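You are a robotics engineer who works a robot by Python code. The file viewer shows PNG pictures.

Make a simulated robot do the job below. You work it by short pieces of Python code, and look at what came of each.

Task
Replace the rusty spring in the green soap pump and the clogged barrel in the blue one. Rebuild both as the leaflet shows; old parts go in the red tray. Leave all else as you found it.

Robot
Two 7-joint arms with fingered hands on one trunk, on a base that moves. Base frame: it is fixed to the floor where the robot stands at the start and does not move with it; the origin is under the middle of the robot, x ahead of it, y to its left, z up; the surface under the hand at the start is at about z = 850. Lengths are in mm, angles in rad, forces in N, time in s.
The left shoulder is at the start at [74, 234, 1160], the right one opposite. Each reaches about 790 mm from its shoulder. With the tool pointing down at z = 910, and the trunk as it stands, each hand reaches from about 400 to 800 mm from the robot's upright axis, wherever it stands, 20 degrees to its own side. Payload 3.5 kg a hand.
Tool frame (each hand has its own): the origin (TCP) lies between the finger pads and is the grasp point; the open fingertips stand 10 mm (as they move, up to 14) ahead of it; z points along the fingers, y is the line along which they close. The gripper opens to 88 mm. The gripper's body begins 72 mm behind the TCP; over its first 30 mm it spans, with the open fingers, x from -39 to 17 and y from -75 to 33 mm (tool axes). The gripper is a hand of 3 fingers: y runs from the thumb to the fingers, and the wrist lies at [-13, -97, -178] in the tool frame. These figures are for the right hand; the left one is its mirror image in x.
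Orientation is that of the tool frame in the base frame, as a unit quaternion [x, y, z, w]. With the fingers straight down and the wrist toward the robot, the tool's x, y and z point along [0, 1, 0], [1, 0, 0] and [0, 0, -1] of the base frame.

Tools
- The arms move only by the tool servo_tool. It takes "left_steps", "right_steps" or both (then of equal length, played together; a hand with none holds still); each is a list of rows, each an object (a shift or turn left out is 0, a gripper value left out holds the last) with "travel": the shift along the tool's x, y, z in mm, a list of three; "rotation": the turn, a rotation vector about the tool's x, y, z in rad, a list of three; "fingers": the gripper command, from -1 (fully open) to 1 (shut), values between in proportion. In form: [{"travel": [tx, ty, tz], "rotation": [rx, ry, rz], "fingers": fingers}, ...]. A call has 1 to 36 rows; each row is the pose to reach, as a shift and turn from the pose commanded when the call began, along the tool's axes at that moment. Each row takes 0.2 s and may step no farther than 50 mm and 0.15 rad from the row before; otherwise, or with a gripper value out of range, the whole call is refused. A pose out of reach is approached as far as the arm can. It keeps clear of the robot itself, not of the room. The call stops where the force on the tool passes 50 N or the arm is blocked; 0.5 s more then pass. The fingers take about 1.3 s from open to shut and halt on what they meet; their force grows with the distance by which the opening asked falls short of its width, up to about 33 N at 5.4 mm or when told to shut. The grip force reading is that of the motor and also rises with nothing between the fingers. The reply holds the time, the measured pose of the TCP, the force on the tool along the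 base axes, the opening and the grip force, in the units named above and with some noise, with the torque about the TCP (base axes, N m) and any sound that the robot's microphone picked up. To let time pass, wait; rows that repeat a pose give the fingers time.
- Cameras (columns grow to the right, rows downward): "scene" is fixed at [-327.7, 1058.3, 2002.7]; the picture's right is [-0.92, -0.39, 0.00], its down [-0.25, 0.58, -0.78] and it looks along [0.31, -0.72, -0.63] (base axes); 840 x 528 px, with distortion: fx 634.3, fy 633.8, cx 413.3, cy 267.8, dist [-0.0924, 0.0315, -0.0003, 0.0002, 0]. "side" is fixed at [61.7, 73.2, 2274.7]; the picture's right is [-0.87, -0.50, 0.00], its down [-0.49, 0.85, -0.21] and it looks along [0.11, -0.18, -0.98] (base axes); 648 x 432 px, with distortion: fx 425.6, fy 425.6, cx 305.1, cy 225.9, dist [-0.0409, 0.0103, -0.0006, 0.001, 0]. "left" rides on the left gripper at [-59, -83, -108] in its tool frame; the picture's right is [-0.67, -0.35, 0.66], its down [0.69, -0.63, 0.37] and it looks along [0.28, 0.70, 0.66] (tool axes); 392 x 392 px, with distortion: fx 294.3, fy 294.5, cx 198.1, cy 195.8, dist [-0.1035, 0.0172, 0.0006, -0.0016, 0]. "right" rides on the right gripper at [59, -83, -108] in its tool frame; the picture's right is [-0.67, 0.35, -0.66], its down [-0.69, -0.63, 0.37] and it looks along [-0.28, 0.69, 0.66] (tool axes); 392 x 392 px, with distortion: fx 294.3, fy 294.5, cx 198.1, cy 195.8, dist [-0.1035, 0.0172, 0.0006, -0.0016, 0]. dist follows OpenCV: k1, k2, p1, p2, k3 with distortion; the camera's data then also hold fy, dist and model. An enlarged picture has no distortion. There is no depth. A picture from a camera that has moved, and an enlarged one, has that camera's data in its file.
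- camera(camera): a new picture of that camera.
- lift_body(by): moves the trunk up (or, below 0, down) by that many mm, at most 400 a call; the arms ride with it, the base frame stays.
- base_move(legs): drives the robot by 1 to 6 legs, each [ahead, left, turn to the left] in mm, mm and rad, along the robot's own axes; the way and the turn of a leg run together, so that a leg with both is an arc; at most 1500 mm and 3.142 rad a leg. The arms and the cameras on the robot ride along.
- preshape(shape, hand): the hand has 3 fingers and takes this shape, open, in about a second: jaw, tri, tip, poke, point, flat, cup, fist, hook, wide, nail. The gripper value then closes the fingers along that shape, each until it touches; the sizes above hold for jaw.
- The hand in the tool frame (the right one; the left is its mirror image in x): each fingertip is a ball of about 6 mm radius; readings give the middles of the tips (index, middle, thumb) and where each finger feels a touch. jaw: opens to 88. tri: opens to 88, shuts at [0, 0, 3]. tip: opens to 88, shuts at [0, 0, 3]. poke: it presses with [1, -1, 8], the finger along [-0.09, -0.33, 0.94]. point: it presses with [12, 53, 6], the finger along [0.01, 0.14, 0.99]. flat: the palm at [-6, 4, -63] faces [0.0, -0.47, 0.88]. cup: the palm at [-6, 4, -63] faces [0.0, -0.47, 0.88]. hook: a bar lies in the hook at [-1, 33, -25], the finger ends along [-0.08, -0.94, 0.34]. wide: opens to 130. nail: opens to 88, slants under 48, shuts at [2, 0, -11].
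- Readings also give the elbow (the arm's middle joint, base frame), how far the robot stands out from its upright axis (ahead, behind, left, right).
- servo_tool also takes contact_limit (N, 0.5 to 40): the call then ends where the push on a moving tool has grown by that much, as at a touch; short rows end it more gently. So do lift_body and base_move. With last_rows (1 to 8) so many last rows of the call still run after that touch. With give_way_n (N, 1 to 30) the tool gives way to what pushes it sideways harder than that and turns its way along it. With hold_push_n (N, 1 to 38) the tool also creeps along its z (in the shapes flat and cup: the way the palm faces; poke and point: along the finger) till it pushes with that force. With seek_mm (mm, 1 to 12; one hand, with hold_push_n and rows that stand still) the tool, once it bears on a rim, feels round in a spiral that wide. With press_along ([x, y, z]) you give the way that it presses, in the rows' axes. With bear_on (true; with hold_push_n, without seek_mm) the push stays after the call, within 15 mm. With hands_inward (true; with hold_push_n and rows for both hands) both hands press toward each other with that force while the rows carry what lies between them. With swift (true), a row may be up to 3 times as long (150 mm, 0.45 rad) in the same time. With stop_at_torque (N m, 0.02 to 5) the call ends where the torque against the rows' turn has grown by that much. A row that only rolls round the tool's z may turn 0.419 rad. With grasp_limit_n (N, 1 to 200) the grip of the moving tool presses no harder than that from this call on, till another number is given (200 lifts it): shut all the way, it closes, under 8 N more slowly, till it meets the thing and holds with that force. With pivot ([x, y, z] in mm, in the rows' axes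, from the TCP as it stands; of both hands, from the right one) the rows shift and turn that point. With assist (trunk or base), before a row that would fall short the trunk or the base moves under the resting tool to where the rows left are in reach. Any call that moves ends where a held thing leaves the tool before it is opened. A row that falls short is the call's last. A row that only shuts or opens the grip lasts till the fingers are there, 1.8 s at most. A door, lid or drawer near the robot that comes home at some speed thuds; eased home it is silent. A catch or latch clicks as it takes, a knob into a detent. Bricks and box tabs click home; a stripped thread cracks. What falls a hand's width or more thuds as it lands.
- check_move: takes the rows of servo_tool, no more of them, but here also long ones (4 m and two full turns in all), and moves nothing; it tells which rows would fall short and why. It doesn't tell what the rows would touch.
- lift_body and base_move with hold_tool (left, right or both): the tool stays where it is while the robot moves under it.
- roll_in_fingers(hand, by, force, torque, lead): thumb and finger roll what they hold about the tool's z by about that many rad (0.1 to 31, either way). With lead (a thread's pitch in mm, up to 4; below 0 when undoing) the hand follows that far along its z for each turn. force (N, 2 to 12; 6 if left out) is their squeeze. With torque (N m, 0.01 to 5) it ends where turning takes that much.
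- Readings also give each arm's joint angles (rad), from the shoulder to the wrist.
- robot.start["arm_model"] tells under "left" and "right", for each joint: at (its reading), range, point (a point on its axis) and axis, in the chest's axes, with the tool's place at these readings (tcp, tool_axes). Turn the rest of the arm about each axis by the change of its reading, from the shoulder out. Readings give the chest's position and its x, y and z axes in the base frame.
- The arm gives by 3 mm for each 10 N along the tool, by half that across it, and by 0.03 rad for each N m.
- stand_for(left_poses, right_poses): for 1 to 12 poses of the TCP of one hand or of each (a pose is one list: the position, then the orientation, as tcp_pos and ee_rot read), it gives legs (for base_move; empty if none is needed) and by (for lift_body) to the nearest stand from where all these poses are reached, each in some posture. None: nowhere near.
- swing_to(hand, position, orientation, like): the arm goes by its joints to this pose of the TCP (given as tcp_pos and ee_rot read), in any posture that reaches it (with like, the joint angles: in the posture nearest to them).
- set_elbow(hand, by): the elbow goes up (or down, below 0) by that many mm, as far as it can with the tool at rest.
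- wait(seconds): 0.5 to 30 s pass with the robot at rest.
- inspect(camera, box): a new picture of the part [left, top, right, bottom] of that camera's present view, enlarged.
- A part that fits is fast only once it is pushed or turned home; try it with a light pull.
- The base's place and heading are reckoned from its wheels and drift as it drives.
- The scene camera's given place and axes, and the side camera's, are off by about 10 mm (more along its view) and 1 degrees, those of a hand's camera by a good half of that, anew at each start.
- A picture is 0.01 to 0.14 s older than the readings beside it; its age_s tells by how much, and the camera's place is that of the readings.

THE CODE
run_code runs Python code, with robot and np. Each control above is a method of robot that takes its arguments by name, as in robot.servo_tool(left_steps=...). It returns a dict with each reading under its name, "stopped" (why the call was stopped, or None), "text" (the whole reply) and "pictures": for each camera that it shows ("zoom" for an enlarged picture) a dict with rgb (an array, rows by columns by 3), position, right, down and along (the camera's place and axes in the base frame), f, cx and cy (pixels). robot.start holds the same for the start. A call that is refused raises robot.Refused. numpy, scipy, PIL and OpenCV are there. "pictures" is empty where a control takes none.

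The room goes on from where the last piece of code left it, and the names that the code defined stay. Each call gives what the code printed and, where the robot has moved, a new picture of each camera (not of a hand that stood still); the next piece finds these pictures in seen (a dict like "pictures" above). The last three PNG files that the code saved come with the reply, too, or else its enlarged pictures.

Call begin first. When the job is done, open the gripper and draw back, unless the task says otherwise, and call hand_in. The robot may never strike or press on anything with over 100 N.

Request:
begin()

```text
The code runs in /workdir/runs/start0.
time: 0.0
left_tcp_pos: [417.0, 223.5, 1147.9]
left_ee_rot: [0.707, 0.707, -0.001, -0.001]
left_ft_force: [0.7, 0.3, 0.3]
left_ft_torque: [0.0, -0.02, -0.01]
left_grip_width: 87.7
left_gripper_force: 0.1
left_shape: jaw
left_fingertips: [[-4.5, 48.8, 2.6], [8.9, 50.2, 2.9], [-0.1, -49.3, 1.7]]
left_joint angles: [1.583, 1.506, -0.77, 2.293, 2.15, -1.944, 1.824]
left_elbow: [212.3, 491.0, 1247.5]
right_tcp_pos: [431.8, -83.9, 1181.7]
right_ee_rot: [0.707, 0.707, -0.001, -0.001]
right_ft_force: [-0.3, 0.3, -0.5]
right_ft_torque: [-0.03, 0.01, -0.01]
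right_grip_width: 87.6
right_gripper_force: 0.0
right_shape: jaw
right_fingertips: [[4.8, 49.4, 2.3], [-9.5, 50.0, 2.9], [-0.2, -49.0, 1.3]]
right_joint angles: [2.248, 1.115, -1.388, 2.077, -2.105, 1.798, -2.232]
right_elbow: [270.6, -379.0, 1344.6]
trunk travel left (down, up): [-225.0, 230.0]
robot x, y, heading: [1.7, -1.7, -0.005]
stands out: [495.0, 230.0, 553.0, 439.0]
chest position: [15.4, 0.7, 1148.9]
chest axes: [[0.9898, -0.0001, -0.1425], [0.0, 1.0, -0.0006], [0.1425, 0.0006, 0.9898]]
at 0 s; pictures: scene, right, left, side
```

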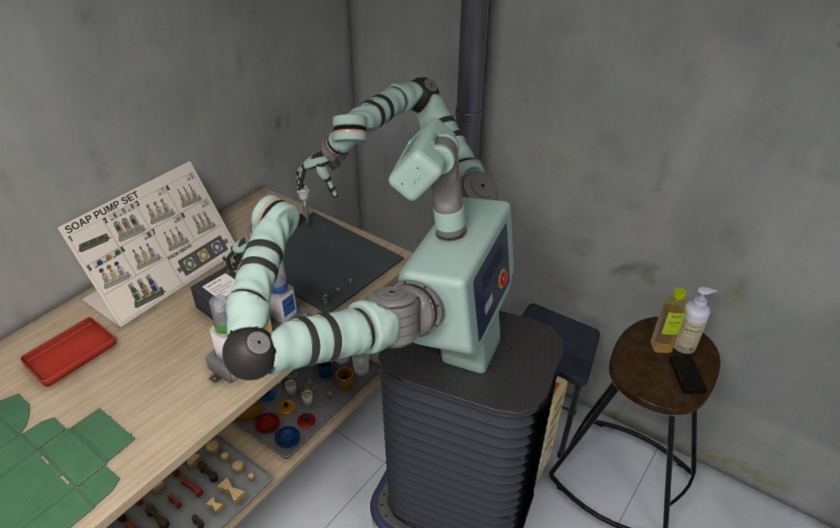

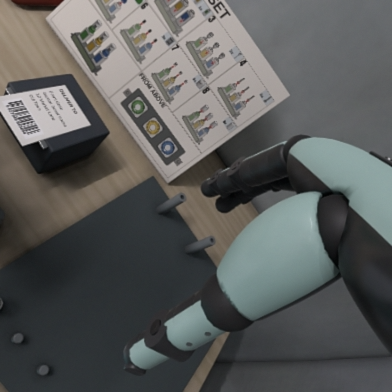

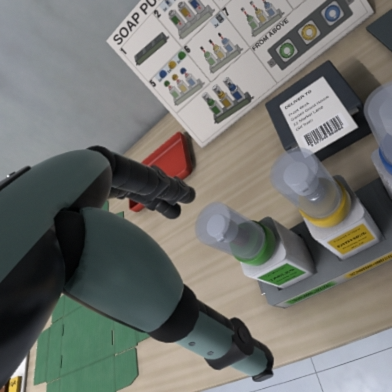

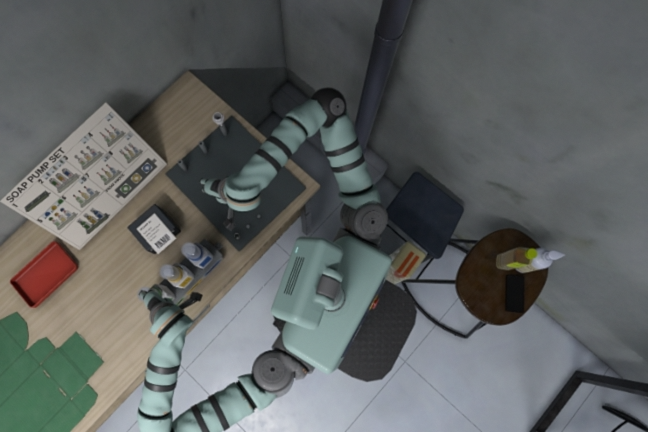

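```python
import numpy as np, cv2
from PIL import Image
print(robot.start.keys())
for k,v in robot.start['pictures'].items():
    print(k,{a:(b if a!='rgb' else b.shape) for a,b in v.items()})
def save(p,name,s=1):
    im=Image.fromarray(p['rgb'] if isinstance(p,dict) else p)
    if s!=1: im=im.resize((int(im.width*s),int(im.height*s)),Image.LANCZOS)
    im.save(name)
r=robot.inspect(camera='scene',box=[50,150,250,330]); print(r['text'], r['pictures']['zoom']['rgb'].shape); save(r['pictures']['zoom'],'a.png')
r=robot.inspect(camera='side',box=[0,95,170,255]); save(r['pictures']['zoom'],'b.png')
r=robot.inspect(camera='right',box=[40,0,300,200]); save(r['pictures']['zoom'],'c.png')
```

```text
dict_keys(['stopped', 'text', 'time', 'left_tcp_pos', 'left_ee_rot', 'left_ft_force', 'left_ft_torque', 'left_grip_width', 'left_gripper_force', 'left_shape', 'left_fingertips', 'left_joint angles', 'left_elbow', 'right_tcp_pos', 'right_ee_rot', 'right_ft_force', 'right_ft_torque', 'right_grip_width', 'right_gripper_force', 'right_shape', 'right_fingertips', 'right_joint angles', 'right_elbow', 'trunk travel left (down, up)', 'robot x, y, heading', 'stands out', 'chest position', 'chest axes', 'pictures', 'arm_model'])
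scene {'position': array([-327.7, 1058.3, 2002.7]), 'right': array([-0.9197, -0.3927,  0.    ]), 'down': array([-0.2467,  0.5777, -0.7781]), 'along': array([ 0.3056, -0.7156, -0.6281]), 'f': 634.3, 'cx': 413.3, 'cy': 267.8, 'fy': 633.8, 'dist': array([-0.0924,  0.0315, -0.0003,  0.0002,  0.    ]), 'model': 'radial', 'age_s': 0.068, 'rgb': (528, 840, 3)}
right {'position': array([ 347.9,  -24.8, 1290.5]), 'right': array([ 0.3503, -0.6708,  0.6538]), 'down': array([-0.6295, -0.6854, -0.3659]), 'along': array([ 0.6935, -0.2834, -0.6624]), 'f': 294.3, 'cx': 198.1, 'cy': 195.8, 'fy': 294.5, 'dist': array([-0.1035,  0.0172,  0.0006, -0.0016,  0.    ]), 'model': 'radial', 'age_s': 0.043, 'rgb': (392, 392, 3)}
left {'position': array([ 333.5,  165.4, 1256.5]), 'right': array([-0.3487, -0.6707, -0.6546]), 'down': array([-0.6308,  0.6845, -0.3653]), 'along': array([ 0.6931,  0.2856, -0.6618]), 'f': 294.3, 'cx': 198.1, 'cy': 195.8, 'fy': 294.5, 'dist': array([-0.1035,  0.0172,  0.0006, -0.0016,  0.    ]), 'model': 'radial', 'age_s': 0.028, 'rgb': (392, 392, 3)}
side {'position': array([  61.7,   73.2, 2274.7]), 'right': array([-0.8672, -0.4979,  0.    ]), 'down': array([-0.4866,  0.8474, -0.2123]), 'along': array([ 0.1057, -0.1841, -0.9772]), 'f': 425.6, 'cx': 305.1, 'cy': 225.9, 'fy': 425.6, 'dist': array([-0.0409,  0.0103, -0.0006,  0.001 ,  0.    ]), 'model': 'radial', 'age_s': 0.105, 'rgb': (432, 648, 3)}
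2.83 times; it has an f, cx and cy of its own (526, 840, 3)
at 0 s; pictures: a.png, b.png, c.png
```

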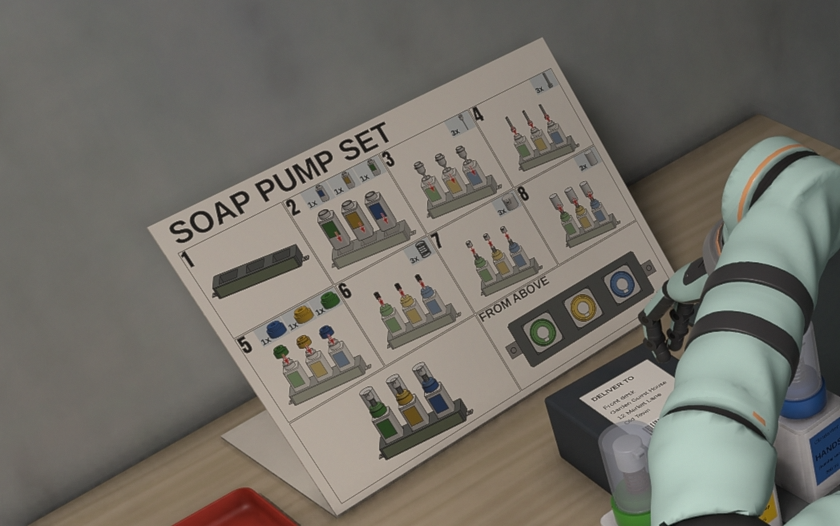

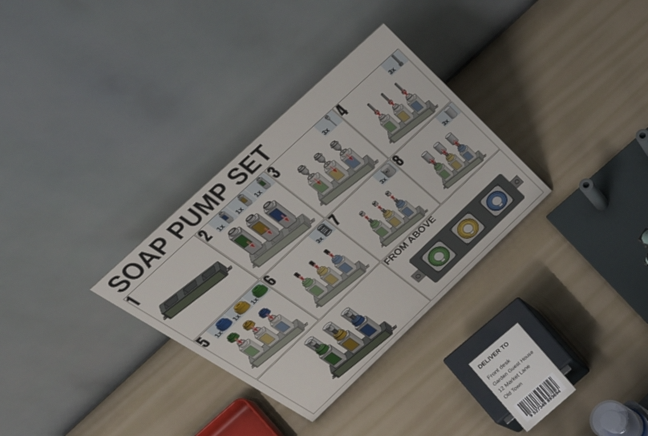

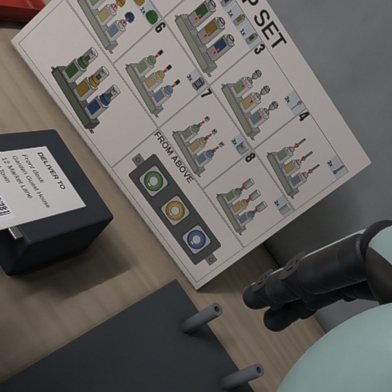

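```python
def zoom(cam,box,name=None,s=1):
    r=robot.inspect(camera=cam,box=[int(b) for b in box]); p=r['pictures']['zoom']
    if name: save(p,name,s)
    return p
zoom('scene',[105,185,185,245],'a.png')
zoom('scene',[145,165,230,250],'b.png')
zoom('scene',[80,225,180,315],'c.png')
```

```text
at 0 s; pictures: a.png, b.png, c.png
```

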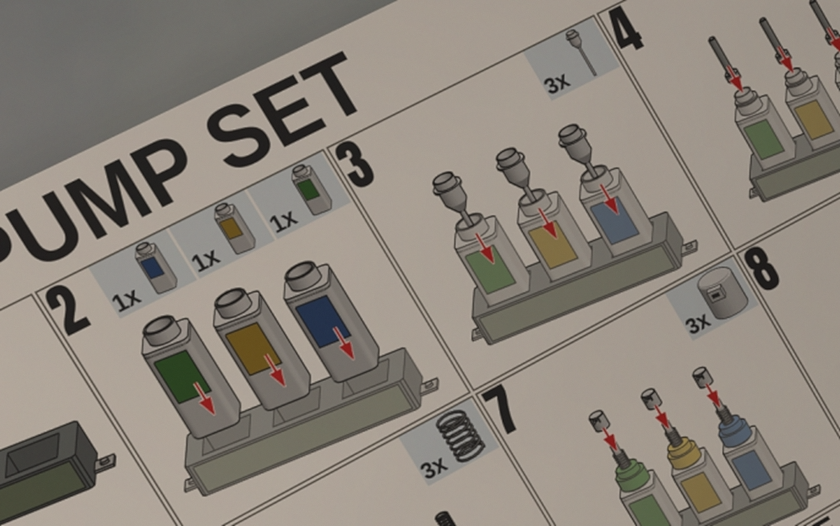

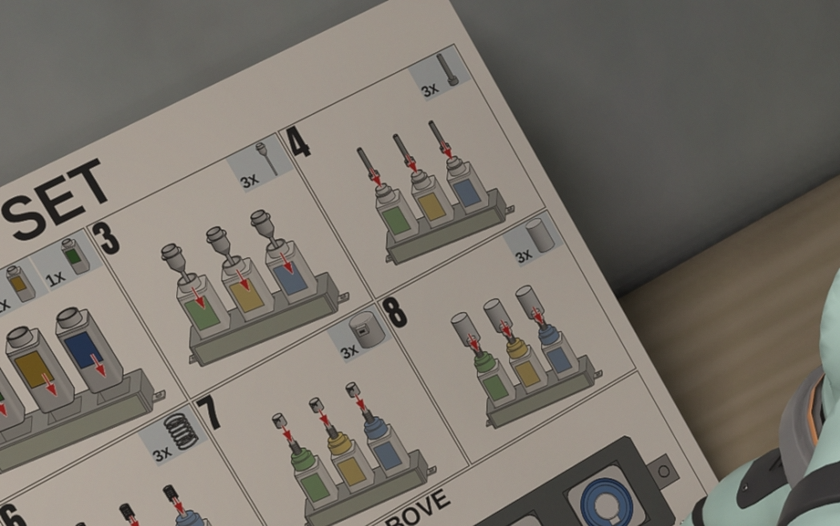

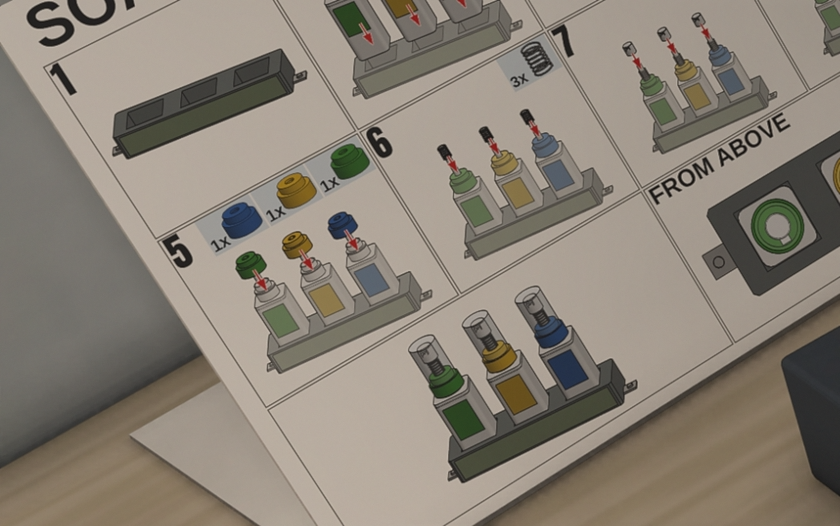

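```python
zoom('side',[160,100,320,260],'a.png')
zoom('scene',[270,170,410,320],'b.png')
zoom('left',[180,70,392,320],'c.png',2)
```

```text
at 0 s; pictures: a.png, b.png, c.png
```

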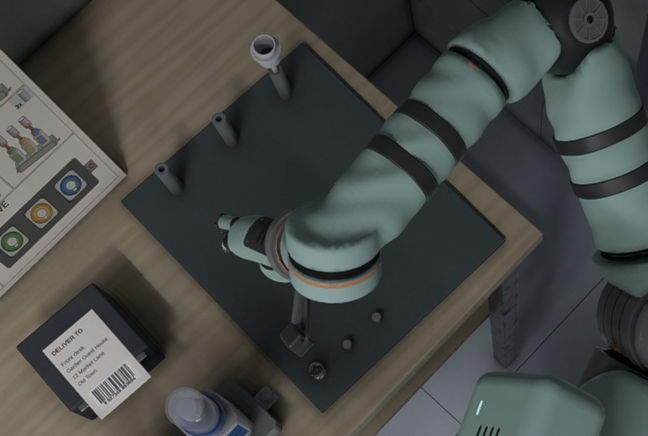

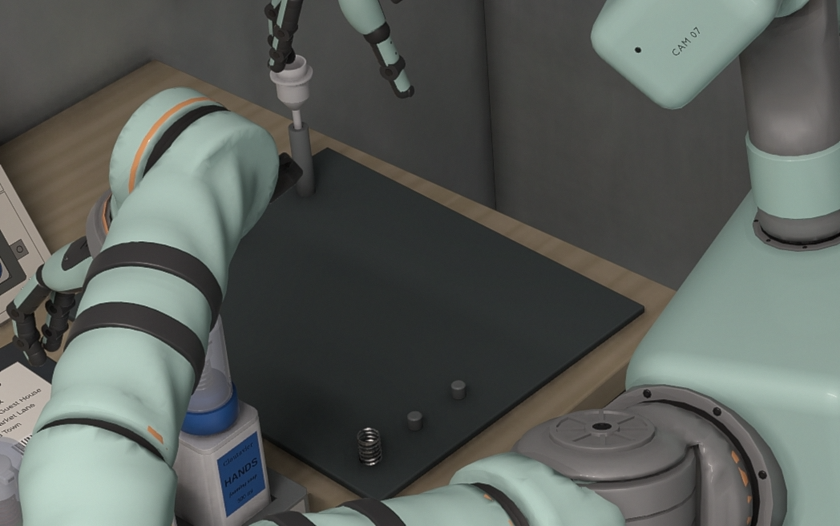

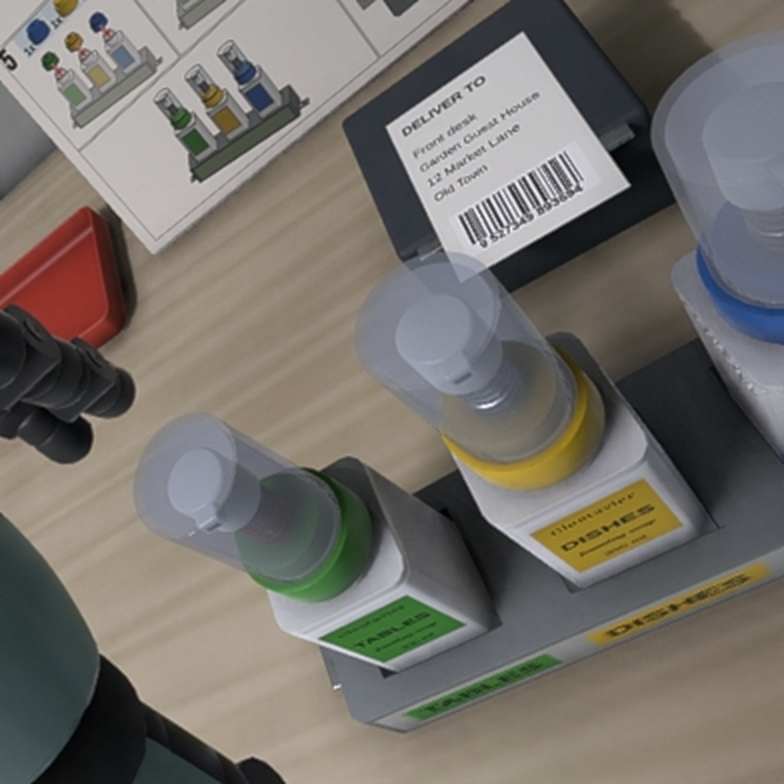

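```python
zoom('left',[255,0,365,70],'a.png',2)
zoom('right',[110,80,200,175],'b.png',2)
zoom('scene',[170,225,235,280],'c.png')
```

```text
at 0 s; pictures: a.png, b.png, c.png
```

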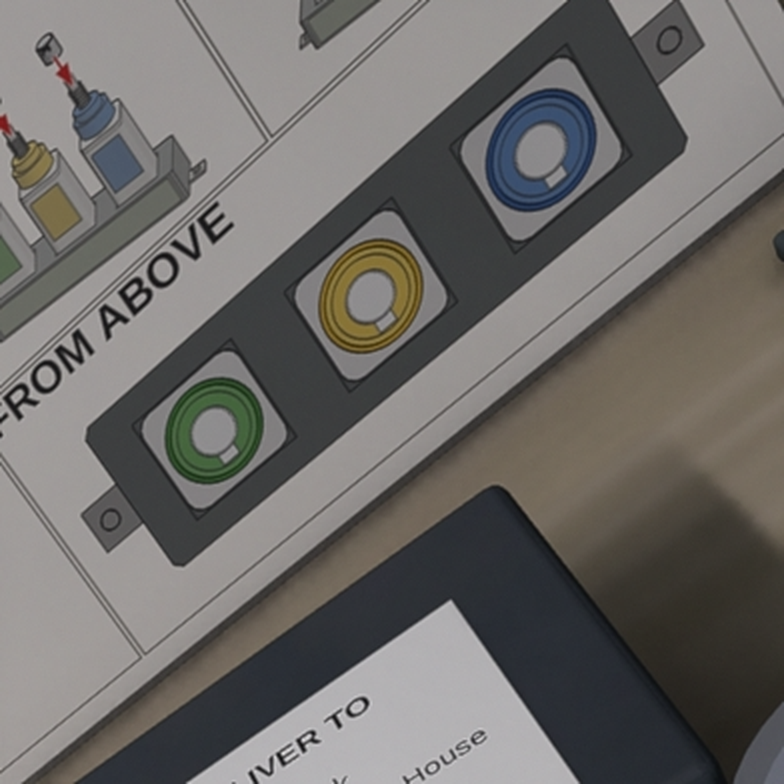

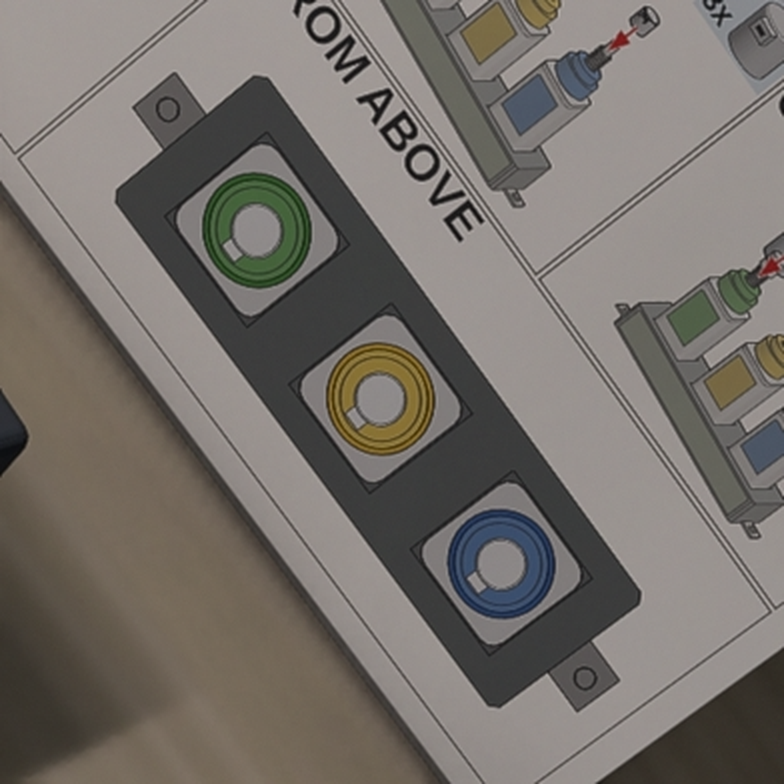

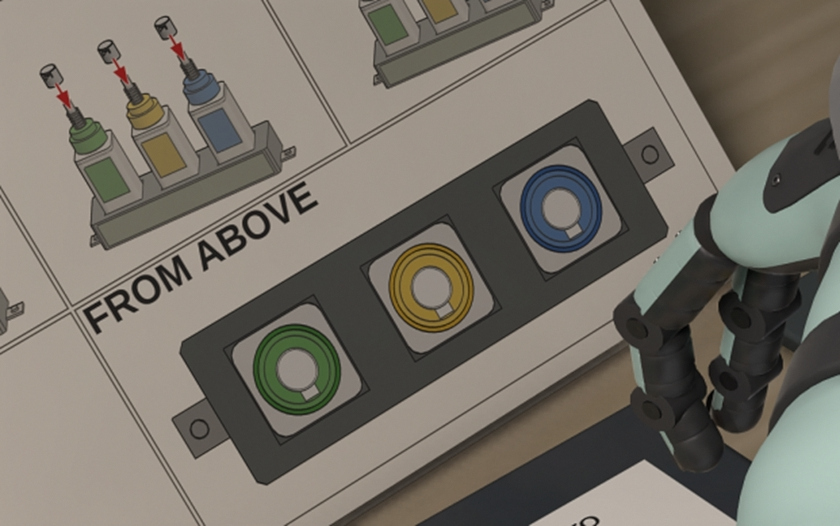

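```python
ims=[]
for box in ([152,176,174,198],[182,161,204,183],[165,203,187,225],[193,186,215,208],[135,218,157,240],[88,243,120,275]):
    p=zoom('scene',box); a=p['rgb']; h,w=a.shape[:2]
    ims.append(a[:,(w-h)//2:(w-h)//2+h]); 
print([i.shape for i in ims])
save(np.vstack([np.hstack(ims[:3]),np.hstack(ims[3:])]),'a.png')
ims=[]
for box in ([235,45,275,85],[255,85,295,125],[210,105,250,145],[180,60,220,100]):
    p=zoom('right',box); ims.append(p['rgb'])
save(np.vstack([np.hstack(ims[:2]),np.hstack(ims[2:])]),'b.png',1.3)
print(robot.start['arm_model'])
```

```text
[(526, 526, 3), (526, 526, 3), (526, 526, 3), (526, 526, 3), (526, 526, 3), (526, 526, 3)]
{'left': {'at': [1.58284, 1.50657, -0.76986, 2.29336, 2.15059, -1.94377, 1.82352], 'range': [[-1.15192, 2.96706], [-0.40143, 2.56563], [-2.56563, 2.56563], [0.03491, 2.51327], [-2.86234, 2.86234], [-2.86234, 2.86234], [-3.00197, 3.00197]], 'point': [[36.7, 172.3, 1.0], [56.5, 233.8, 20.3], [88.6, 314.3, 45.8], [182.0, 489.1, 123.1], [224.4, 414.9, 166.7], [272.0, 234.4, 221.1], [311.1, 234.5, 182.4]], 'axis': [[0.0009, -0.9552, -0.2961], [-0.0147, -0.2961, 0.9551], [-0.3554, -0.8913, -0.2818], [0.6813, -0.0406, -0.7309], [-0.2451, 0.9282, -0.28], [-0.9455, 0.2155, -0.2442], [-0.7108, -0.0004, 0.7034]], 'slides': [False, False, False, False, False, False, False], 'tcp': [393.5, 221.8, 59.1], 'tool_axes': [[-0.0009, 1.0, -0.0003], [0.9895, 0.0009, 0.1443], [0.1443, -0.0002, -0.9895]]}, 'right': {'at': [2.24798, 1.11439, -1.38823, 2.07747, -2.10469, 1.79734, -2.23297], 'range': [[-1.15192, 2.96706], [-0.40143, 2.56563], [-2.56563, 2.56563], [0.03491, 2.51327], [-2.86234, 2.86234], [-2.86234, 2.86234], [-3.00197, 3.00197]], 'point': [[36.7, -173.7, 0.8], [52.1, -231.5, 31.7], [100.3, -282.8, 88.4], [225.5, -378.9, 231.1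], [256.9, -291.1, 253.4], [281.8, -98.3, 256.4], [320.8, -98.2, 217.7]], 'axis': [[-0.0007, -0.9555, 0.295], [0.6287, -0.2298, -0.7429], [0.5332, -0.5681, 0.6269], [-0.721, 0.0825, 0.688], [0.1281, 0.9916, 0.0154], [-0.1258, 0.5336, -0.8363], [0.7102, 0.0015, -0.704]], 'slides': [False, False, False, False, False, False, False], 'tcp': [403.2, -85.3, 94.4], 'tool_axes': [[-0.0006, 1.0, 0.0016], [0.9896, 0.0004, 0.1436], [0.1436, 0.0016, -0.9896]]}}
at 0 s; pictures: a.png, b.png
```

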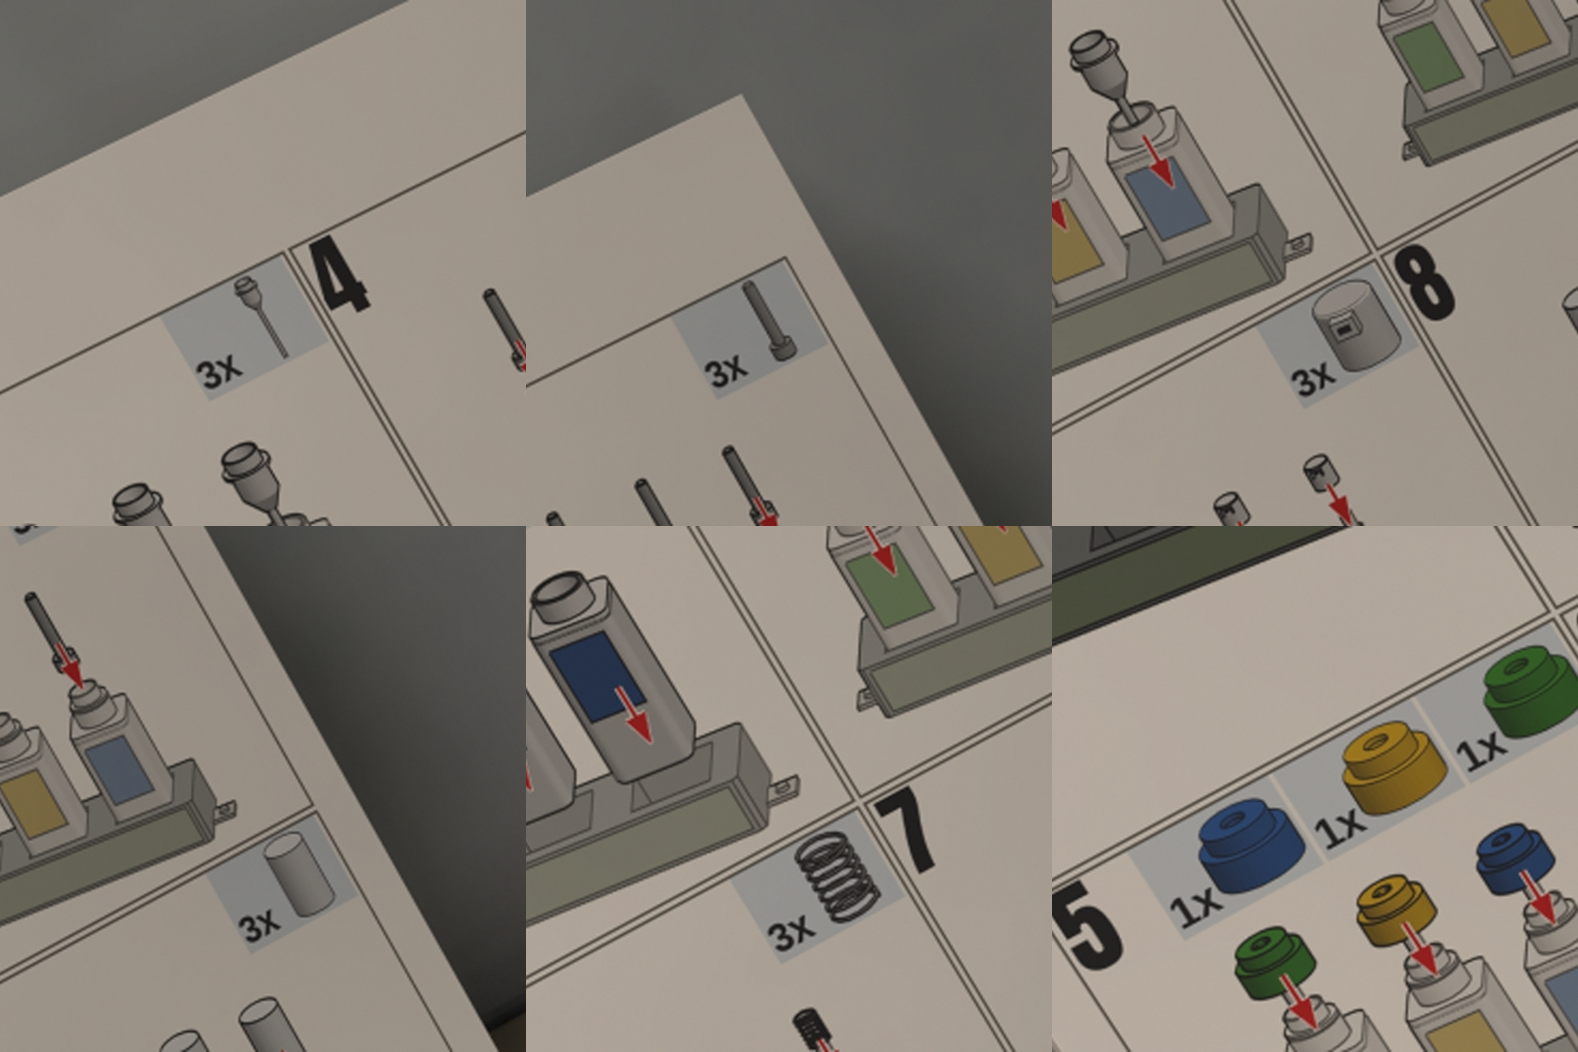

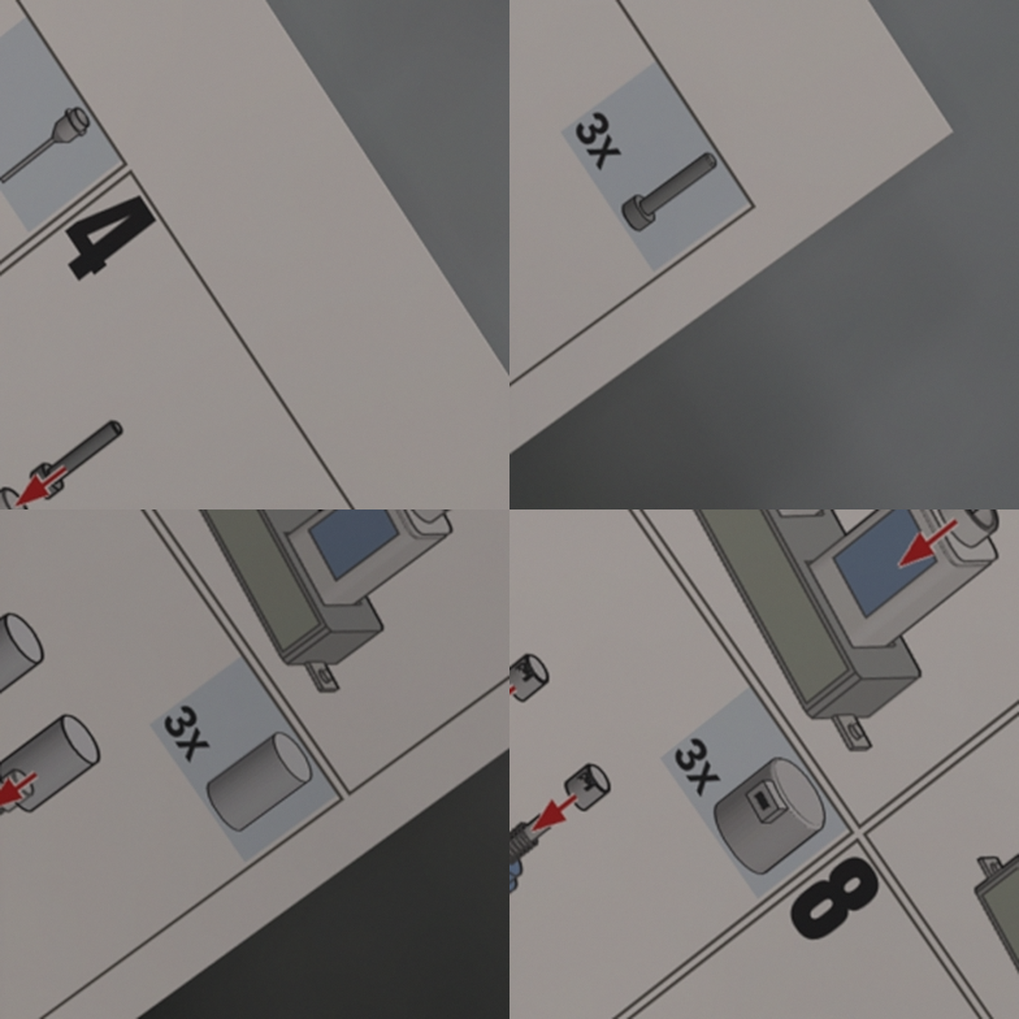

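```python
from scipy.spatial.transform import Rotation as Rot
from scipy.optimize import least_squares
np.set_printoptions(precision=2,suppress=True,linewidth=160)
def camR(p): 
    M=np.array([p['right'],p['down'],p['along']],float)
    u,s,vt=np.linalg.svd(M); return u@vt
def camK(p): return np.array([[p['f'],0,p['cx']],[0,p.get('fy',p['f']),p['cy']],[0,0,1.]])
def camD(p):
    d=p.get('dist',None)
    return np.zeros(5) if d is None else np.array(d,float)
def ray(p,uv):
    n=cv2.undistortPoints(np.array([[uv]],float),camK(p),camD(p))[0,0]
    d=camR(p).T@np.array([n[0],n[1],1.]); return np.array(p['position'],float),d/np.linalg.norm(d)
def proj(p,X):
    X=np.atleast_2d(np.array(X,float)); Xc=(X-np.array(p['position']))@camR(p).T
    uv,_=cv2.projectPoints(Xc,np.zeros(3),np.zeros(3),camK(p),camD(p)); return uv[:,0,:].squeeze()
def onz(p,uv,z):
    o,d=ray(p,uv); return o+d*(z-o[2])/d[2]
def tri(*obs):
    A=np.zeros((3,3));b=np.zeros(3);rs=[]
    for p,uv in obs:
        o,d=ray(p,uv);M=np.eye(3)-np.outer(d,d);A+=M;b+=M@o;rs.append((o,M))
    X=np.linalg.solve(A,b); return X,np.array([np.linalg.norm(M@(X-o)) for o,M in rs])
S=robot.start['pictures']
print('green cap top',tri((S['left'],(232,221)),(S['scene'],(218,302))))
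print('yellow cap top',tri((S['left'],(298,172)),(S['side'],(167,272))))
print('blue cap top',onz(S['side'],(188,250),1040))
print('socket1 top',tri((S['right'],(184,198)),(S['side'],(179.5,162))))
print('socket2 top',tri((S['right'],(211,241)),(S['side'],(200,143))))
print('barrel top',tri((S['scene'],(303,190)),(S['side'],(217,117))))
print('peg2',tri((S['right'],(18,339)),(S['side'],(247,227)),(S['scene'],(338,290))))
print('peg3',tri((S['right'],(44,370)),(S['side'],(258,217)),(S['scene'],(351,281))))
print('spring',tri((S['side'],(235,236)),(S['scene'],(325,295))))
print('mat corner',tri((S['right'],(155,176)),(S['side'],(165,174))))
for uv in [(165,174),(233,115),(307,187),(238,252)]: print('mat',onz(S['side'],uv,853))
for uv in [(9,280),(55,239),(78,263),(31,308)]: print('tray',onz(S['side'],uv,865))
for uv in [(21,359),(90,317),(116,340),(46,386)]: print('tray',onz(S['scene'],uv,865))
for uv in [(191,70),(320,185),(70,431)]: print('table',onz(S['side'],uv,850))
```

```text
green cap top (array([ 509.52,  243.77, 1030.9 ]), array([0.25, 0.25]))
yellow cap top (array([ 465.4 ,  161.62, 1074.18]), array([3.54, 3.54]))
blue cap top [ 458.1    75.28 1040.  ]
socket1 top (array([ 674.12, -153.25,  951.02]), array([3.74, 3.74]))
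socket2 top (array([ 663.58, -247.64,  929.9 ]), array([5.89, 5.89]))
barrel top (array([ 648.53, -352.96,  956.87]), array([0.42, 0.42]))
peg2 (array([394.24, -95.5 , 836.18]), array([3.66, 4.52, 0.95]))
peg3 (array([ 380.36, -146.47,  834.5 ]), array([4.86, 5.31, 0.59]))
spring (array([405.27, -44.63, 855.53]), array([0.91, 0.91]))
mat corner (array([ 719.88, -103.01,  891.64]), array([2.76, 2.76]))
mat [ 737.99 -110.76  853.  ]
mat [ 648.69 -421.96  853.  ]
mat [ 278.89 -318.37  853.  ]
mat [367.18  -3.47 853.  ]
tray [985.7  465.88 865.  ]
tray [932.6  273.28 865.  ]
tray [814.04 299.77 865.  ]
tray [863.23 501.59 865.  ]
tray [983.88 480.65 865.  ]
tray [935.31 292.31 865.  ]
tray [807.49 329.59 865.  ]
tray [853.99 518.35 865.  ]
table [ 885.88 -501.06  850.  ]
table [ 243.53 -348.19  850.  ]
table [530.46 751.3  850.  ]
at 0 s; pictures: none, as the robot has not moved
```

```python
ST=dict(robot.start)
def upd(r):
    for k,v in r.items():
        if k not in('pictures','text'): ST[k]=v
    return r
def pose(h,r=None):
    r=r or ST
    return np.array(r[h+'_tcp_pos'],float),Rot.from_quat(r[h+'_ee_rot'])
def Rdown(yaw):  # yaw in deg, about base z; 0 = wrist toward the robot
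    return Rot.from_euler('z',yaw,degrees=True)*Rot.from_matrix(np.array([[0,1,0],[1,0,0],[0,0,-1.]]).T)
print(robot.start['left_tcp_pos'],robot.start['left_ee_rot'])
r=robot.camera(camera='left'); print(r.keys()); print(r['text'])
r=robot.wait(seconds=0.5); print(r['text']); print({k:v for k,v in r.items() if k not in ('text','pictures')})
```

```text
[417.0, 223.5, 1147.9] [0.707, 0.707, -0.001, -0.001]
dict_keys(['stopped', 'text', 'taken', 'pictures'])
taken
time: 0.5
left_tcp_pos: [416.9, 223.7, 1147.8]
left_ee_rot: [0.707, 0.707, -0.001, -0.001]
left_ft_force: [0.2, 0.6, 0.6]
left_mean force: [0.02, 0.05, 0.14]
left_ft_torque: [0.0, -0.04, -0.03]
left_grip_width: 87.7
left_gripper_force: 0.1
left_shape: jaw
left_fingertips: [[-4.5, 48.8, 2.6], [8.9, 50.2, 2.9], [-0.1, -49.3, 1.7]]
left_joint angles: [1.583, 1.508, -0.77, 2.293, 2.152, -1.943, 1.822]
left_elbow: [212.3, 491.0, 1247.5]
right_tcp_pos: [432.2, -83.6, 1181.2]
right_ee_rot: [0.707, 0.707, -0.001, -0.001]
right_ft_force: [-0.7, -0.6, -0.1]
right_mean force: [0.32, 0.27, 0.02]
right_ft_torque: [-0.03, -0.02, -0.01]
right_grip_width: 87.6
right_gripper_force: 0.0
right_shape: jaw
right_fingertips: [[4.8, 49.4, 2.3], [-9.5, 50.0, 2.9], [-0.2, -49.0, 1.3]]
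right_joint angles: [2.248, 1.112, -1.389, 2.075, -2.105, 1.798, -2.234]
right_elbow: [272.3, -379.4, 1344.6]
trunk travel left (down, up): [-225.0, 230.0]
robot x, y, heading: [1.7, -1.7, -0.005]
stands out: [496.0, 230.0, 553.0, 438.0]
chest position: [15.5, 0.7, 1148.9]
chest axes: [[0.9898, -0.0001, -0.1426], [0.0, 1.0, -0.0006], [0.1426, 0.0006, 0.9898]]
{'stopped': None, 'time': 0.5, 'left_tcp_pos': [416.9, 223.7, 1147.8], 'left_ee_rot': [0.707, 0.707, -0.001, -0.001], 'left_ft_force': [0.2, 0.6, 0.6], 'left_mean force': [0.02, 0.05, 0.14], 'left_ft_torque': [0.0, -0.04, -0.03], 'left_grip_width': 87.7, 'left_gripper_force': 0.1, 'left_shape': 'jaw', 'left_fingertips': [[-4.5, 48.8, 2.6], [8.9, 50.2, 2.9], [-0.1, -49.3, 1.7]], 'left_joint angles': [1.583, 1.508, -0.77, 2.293, 2.152, -1.943, 1.822], 'left_elbow': [212.3, 491.0, 1247.5], 'right_tcp_pos': [432.2, -83.6, 1181.2], 'right_ee_rot': [0.707, 0.707, -0.001, -0.001], 'right_ft_force': [-0.7, -0.6, -0.1], 'right_mean force': [0.32, 0.27, 0.02], 'right_ft_torque': [-0.03, -0.02, -0.01], 'right_grip_width': 87.6, 'right_gripper_force': 0.0, 'right_shape': 'jaw', 'right_fingertips': [[4.8, 49.4, 2.3], [-9.5, 50.0, 2.9], [-0.2, -49.0, 1.3]], 'right_joint angles': [2.248, 1.112, -1.389, 2.075, -2.105, 1.798, -2.234], 'right_elbow': [272.3, -379.4, 1344.6], 'trunk travel left (down, up)': [-225.0, 230.0], 'robot x, y, heading': [1.7, -1.7, -0.005], 'stands out': [496.0, 230.0, 553.0, 438.0], 'chest position': [15.5, 0.7, 1148.9], 'chest axes': [[0.9898, -0.0001, -0.1426], [0.0, 1.0, -0.0006], [0.1426, 0.0006, 0.9898]]}
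at 1 s; pictures: scene, side
```

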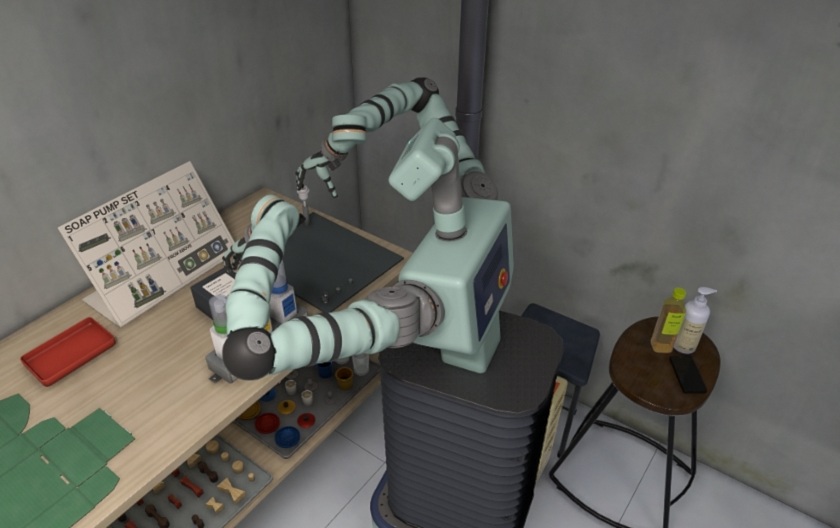

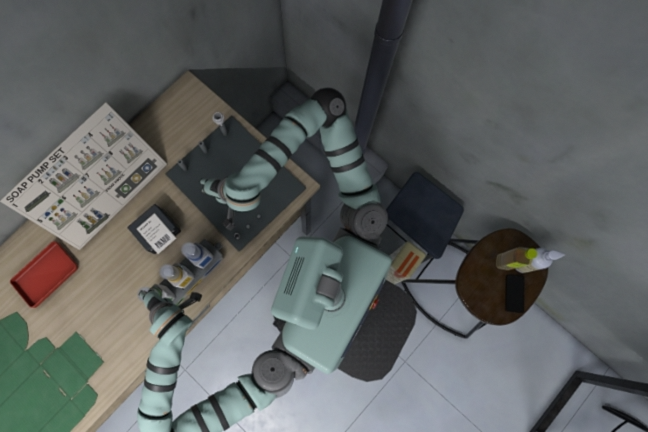

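```python
upd(r)
import pickle
def mkrows(h,P,R,step=35,rstep=0.11,fingers=None,base=None,nmin=1):
    p0,R0=base or pose(h)
    dt=R0.inv().apply(np.array(P,float)-p0); dr=(R0.inv()*R).as_rotvec() if R is not None else np.zeros(3)
    n=max(nmin,int(np.ceil(np.linalg.norm(dt)/step)),int(np.ceil(np.linalg.norm(dr)/rstep)))
    rows=[{'travel':(dt*(i+1)/n).tolist(),'rotation':(dr*(i+1)/n).tolist()} for i in range(n)]
    if fingers is not None:
        for x in rows: x['fingers']=fingers
    return rows
def chk(h,P,R):
    rows=mkrows(h,P,R,step=100,rstep=0.3)
    return robot.check_move(**{h+'_steps':rows})['text']
def servo(h,rows,**kw):
    r=upd(robot.servo_tool(**{h+'_steps':rows},**kw))
    if r['stopped']: print('STOPPED:',r['stopped'])
    for k in r:
        if 'sound' in k or 'heard' in k: print(k,r[k])
    return r
def goto(h,P,R=None,step=35,rstep=0.11,fix=0,**kw):
    if R is None: R=pose(h)[1]
    for it in range(4):
        rows=mkrows(h,P,R,step,rstep)
        r=servo(h,rows[:36],**kw)
        if r['stopped'] or len(rows)<=36: break
    for i in range(fix):
        if r['stopped']: break
        p,Rm=pose(h)
        if np.linalg.norm(p-P)<0.35 and (Rm.inv()*R).magnitude()<0.003: break
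        r=servo(h,mkrows(h,P,R),**kw)
    p,Rm=pose(h); e=p-np.array(P); er=(Rm*R.inv()).as_rotvec(degrees=True)
    if np.linalg.norm(e)>2 or np.linalg.norm(er)>1: print('goto err',h,e,er)
    return r
def snap(cam): return robot.camera(camera=cam)['pictures'][cam]
def Rt(yaw,pitch=0,roll=0):
    # pitch>0: fingers tip forward (away from the wrist); roll about the forward axis
    return Rot.from_euler('z',yaw,degrees=True)*Rot.from_euler('y',-pitch,degrees=True)*Rot.from_euler('x',roll,degrees=True)*Rdown(0)
for P,R in [((450,260,1180),Rt(-30)),((520,300,1160),Rt(-60)),((480,200,1180),Rt(-20,25)),((560,330,1160),Rt(-45,15,20)),((560,330,1160),Rt(-45,0,-20))]:
    print(chk('left',P,R))
for P,R in [((480,-50,1150),Rt(30)),((520,-100,1130),Rt(60)),((480,-60,1150),Rt(20,25)),((560,-130,1130),Rt(45,15,20)),((560,-130,1130),Rt(45,0,-20))]:
    print(chk('right',P,R))
for P,R in [((860,380,950),Rt(0)),((860,380,950),Rt(10,30)),((860,380,950),Rt(10,50))]:
    print(chk('left',P,R))
```

```text
every row is in reach
left fingertips at the last pose, as now bent (base frame): [[488.0, 230.0, 1180.0], [496.0, 242.0, 1179.0], [405.0, 284.0, 1181.0]]
every row is in reach
left fingertips at the last pose, as now bent (base frame): [[539.0, 254.0, 1160.0], [551.0, 260.0, 1159.0], [493.0, 342.0, 1161.0]]
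every row is in reach
left fingertips at the last pose, as now bent (base frame): [[519.0, 179.0, 1201.0], [525.0, 191.0, 1200.0], [436.0, 214.0, 1160.0]]
every row is in reach
left fingertips at the last pose, as now bent (base frame): [[590.0, 292.0, 1171.0], [599.0, 302.0, 1175.0], [525.0, 363.0, 1148.0]]
every row is in reach
left fingertips at the last pose, as now bent (base frame): [[589.0, 290.0, 1162.0], [599.0, 299.0, 1156.0], [523.0, 364.0, 1161.0]]
every row is in reach
right fingertips at the last pose, as now bent (base frame): [[518.0, -22.0, 1150.0], [526.0, -34.0, 1149.0], [434.0, -76.0, 1151.0]]
right hand would fall short: row 3, 4 (row 3: joint 7 at its end (1 is at the shoulder); short by 6.0 mm and 0.052 rad; another posture of the arm reaches the last pose; with assist the robot looks for a place from which the rows are in reach)
right fingertips at the last pose, as now bent (base frame): [[538.0, -56.0, 1130.0], [551.0, -62.0, 1129.0], [493.0, -144.0, 1131.0]]
every row is in reach
right fingertips at the last pose, as now bent (base frame): [[519.0, -41.0, 1171.0], [525.0, -54.0, 1170.0], [436.0, -76.0, 1130.0]]
right hand would fall short: row 4 (row 4: joint 7 at its end (1 is at the shoulder); short by 34.0 mm and 0.227 rad; another posture of the arm reaches the last pose; with assist the robot looks for a place from which the rows are in reach)
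right fingertips at the last pose, as now bent (base frame): [[587.0, -94.0, 1145.0], [598.0, -101.0, 1139.0], [524.0, -165.0, 1118.0]]
every row is in reach
right fingertips at the last pose, as now bent (base frame): [[590.0, -93.0, 1129.0], [600.0, -102.0, 1132.0], [523.0, -167.0, 1131.0]]
left hand would fall short: row 5, 6 (row 5: the arm is stretched; short by 40.0 mm and 0.0 rad; no clear posture reaches the last pose from here; it does with the base 200.0 mm ahead and 0.0 to the left; with assist the robot looks for a place from which the rows are in reach)
left fingertips at the last pose, as now bent (base frame): [[908.0, 374.0, 951.0], [909.0, 388.0, 950.0], [809.0, 379.0, 952.0]]
left hand would fall short: row 6 (row 6: the arm is stretched; short by 51.0 mm and 0.052 rad; the last pose is in reach with the trunk moved by -200.0 mm; with assist the robot looks for a place from which the rows are in reach)
left fingertips at the last pose, as now bent (base frame): [[902.0, 382.0, 976.0], [901.0, 396.0, 975.0], [817.0, 372.0, 927.0]]
left hand would fall short: row 6 (row 6: the arm is stretched; short by 36.0 mm and 0.07 rad; the last pose is in reach with the trunk moved by -150.0 mm; with assist the robot looks for a place from which the rows are in reach)
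left fingertips at the last pose, as now bent (base frame): [[892.0, 380.0, 989.0], [891.0, 394.0, 989.0], [828.0, 374.0, 914.0]]
at 1 s; pictures: scene, side
```

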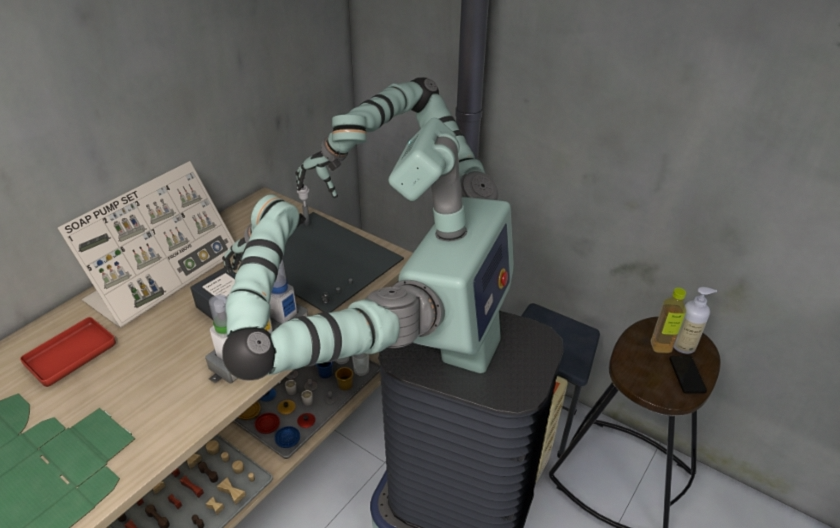

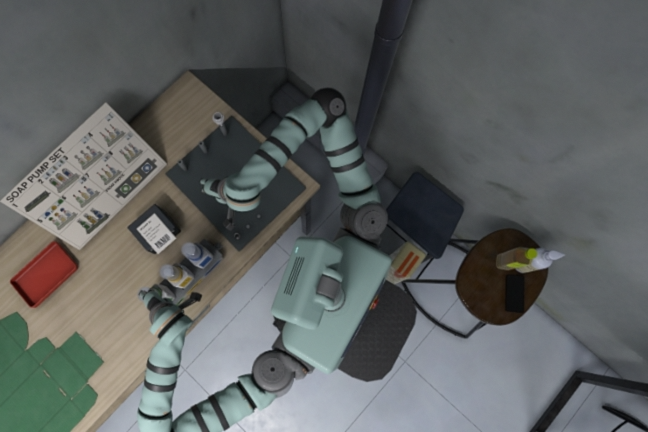

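```python
VIEWS={'left':[],'right':[]}
def rec(h):
    r=upd(robot.wait(seconds=0.5))
    p=snap(h)
    zs=[zoom(h,b) for b in ([0,0,200,200],[192,0,392,200],[0,192,200,392],[192,192,392,392])]
    VIEWS[h].append(dict(pose=pose(h),pic=p,z=zs)); return p
def sheet(ps,name,cols=4,s=1):
    ims=[p['rgb'] if isinstance(p,dict) else p for p in ps]
    while len(ims)%cols: ims.append(np.zeros_like(ims[0]))
    save(np.vstack([np.hstack(ims[i:i+cols]) for i in range(0,len(ims),cols)]),name,s)
rec('left')
for P,R in [((450,260,1180),Rt(-30)),((520,300,1160),Rt(-60)),((560,330,1160),Rt(-45,15,20)),((560,330,1160),Rt(-45,0,-20)),((480,200,1180),Rt(-20,25)),((580,230,1130),Rt(-10,10,0)),((600,330,1100),Rt(-30,25,0))]:
    t=chk('left',P,R)
    if not t.startswith('every'): print(P,t); continue
    goto('left',P,R); rec('left'); print(pose('left')[0]-P, (pose('left')[1]*R.inv()).as_rotvec(degrees=True))
sheet([v['pic'] for v in VIEWS['left']],'a.png')
v=VIEWS['left'][-1]
for z in v['z']: print({a:(b if a!='rgb' else b.shape) for a,b in z.items()})
print({a:(b if a!='rgb' else b.shape) for a,b in v['pic'].items()})
```

```text
goto err left [-1.2 -0.7  3.1] [-0.1  -0.06 -0.16]
[-1.8 -0.1  2. ] [-0.1  -0.06 -0.16]
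[-1.2  1.1 -0.2] [0.11 0.03 0.27]
[ 1.  -0.6  0.6] [-0.31  0.03  0.1 ]
[ 1.3 -0.8 -0.3] [ 0.26 -0.19 -0.  ]
goto err left [-2.4 -2.2  2. ] [-0.18 -0.11  0.02]
[-2.1 -2.8  1.8] [-0.07 -0.03 -0.03]
goto err left [ 0.8  3.4 -3.4] [-0.07  0.07 -0.35]
[ 0.7  3.5 -3.3] [-0.07  0.07 -0.35]
goto err left [ 0.5 -2.2  0.5] [ 0.04 -0.1   0.56]
[ 0.6 -2.5  0.6] [-0.11  0.09 -0.08]
{'position': array([ 466.8,  338.2, 1165.3]), 'right': array([-0.37, -0.56, -0.74]), 'down': array([-0.02,  0.8 , -0.6 ]), 'along': array([ 0.93, -0.21, -0.3 ]), 'f': 525.2, 'cx': 387.7, 'cy': 384.2, 'age_s': 0.037, 'rgb': (392, 392, 3)}
{'position': array([ 466.8,  338.2, 1165.3]), 'right': array([-0.37, -0.56, -0.74]), 'down': array([-0.02,  0.8 , -0.6 ]), 'along': array([ 0.93, -0.21, -0.3 ]), 'f': 522.2, 'cx': 10.9, 'cy': 384.0, 'age_s': 0.037, 'rgb': (392, 392, 3)}
{'position': array([ 466.8,  338.2, 1165.3]), 'right': array([-0.37, -0.56, -0.74]), 'down': array([-0.02,  0.8 , -0.6 ]), 'along': array([ 0.93, -0.21, -0.3 ]), 'f': 527.0, 'cx': 387.9, 'cy': 7.2, 'age_s': 0.037, 'rgb': (392, 392, 3)}
{'position': array([ 466.8,  338.2, 1165.3]), 'right': array([-0.37, -0.56, -0.74]), 'down': array([-0.02,  0.8 , -0.6 ]), 'along': array([ 0.93, -0.21, -0.3 ]), 'f': 523.5, 'cx': 10.9, 'cy': 7.5, 'age_s': 0.037, 'rgb': (392, 392, 3)}
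{'position': array([ 466.8,  338.2, 1165.3]), 'right': array([-0.37, -0.56, -0.74]), 'down': array([-0.02,  0.8 , -0.6 ]), 'along': array([ 0.93, -0.21, -0.3 ]), 'f': 294.3, 'cx': 198.1, 'cy': 195.8, 'fy': 294.5, 'dist': array([-0.1 ,  0.02,  0.  , -0.  ,  0.  ]), 'model': 'radial', 'age_s': 0.037, 'rgb': (392, 392, 3)}
at 17 s; pictures: scene, left, side, a.png
```

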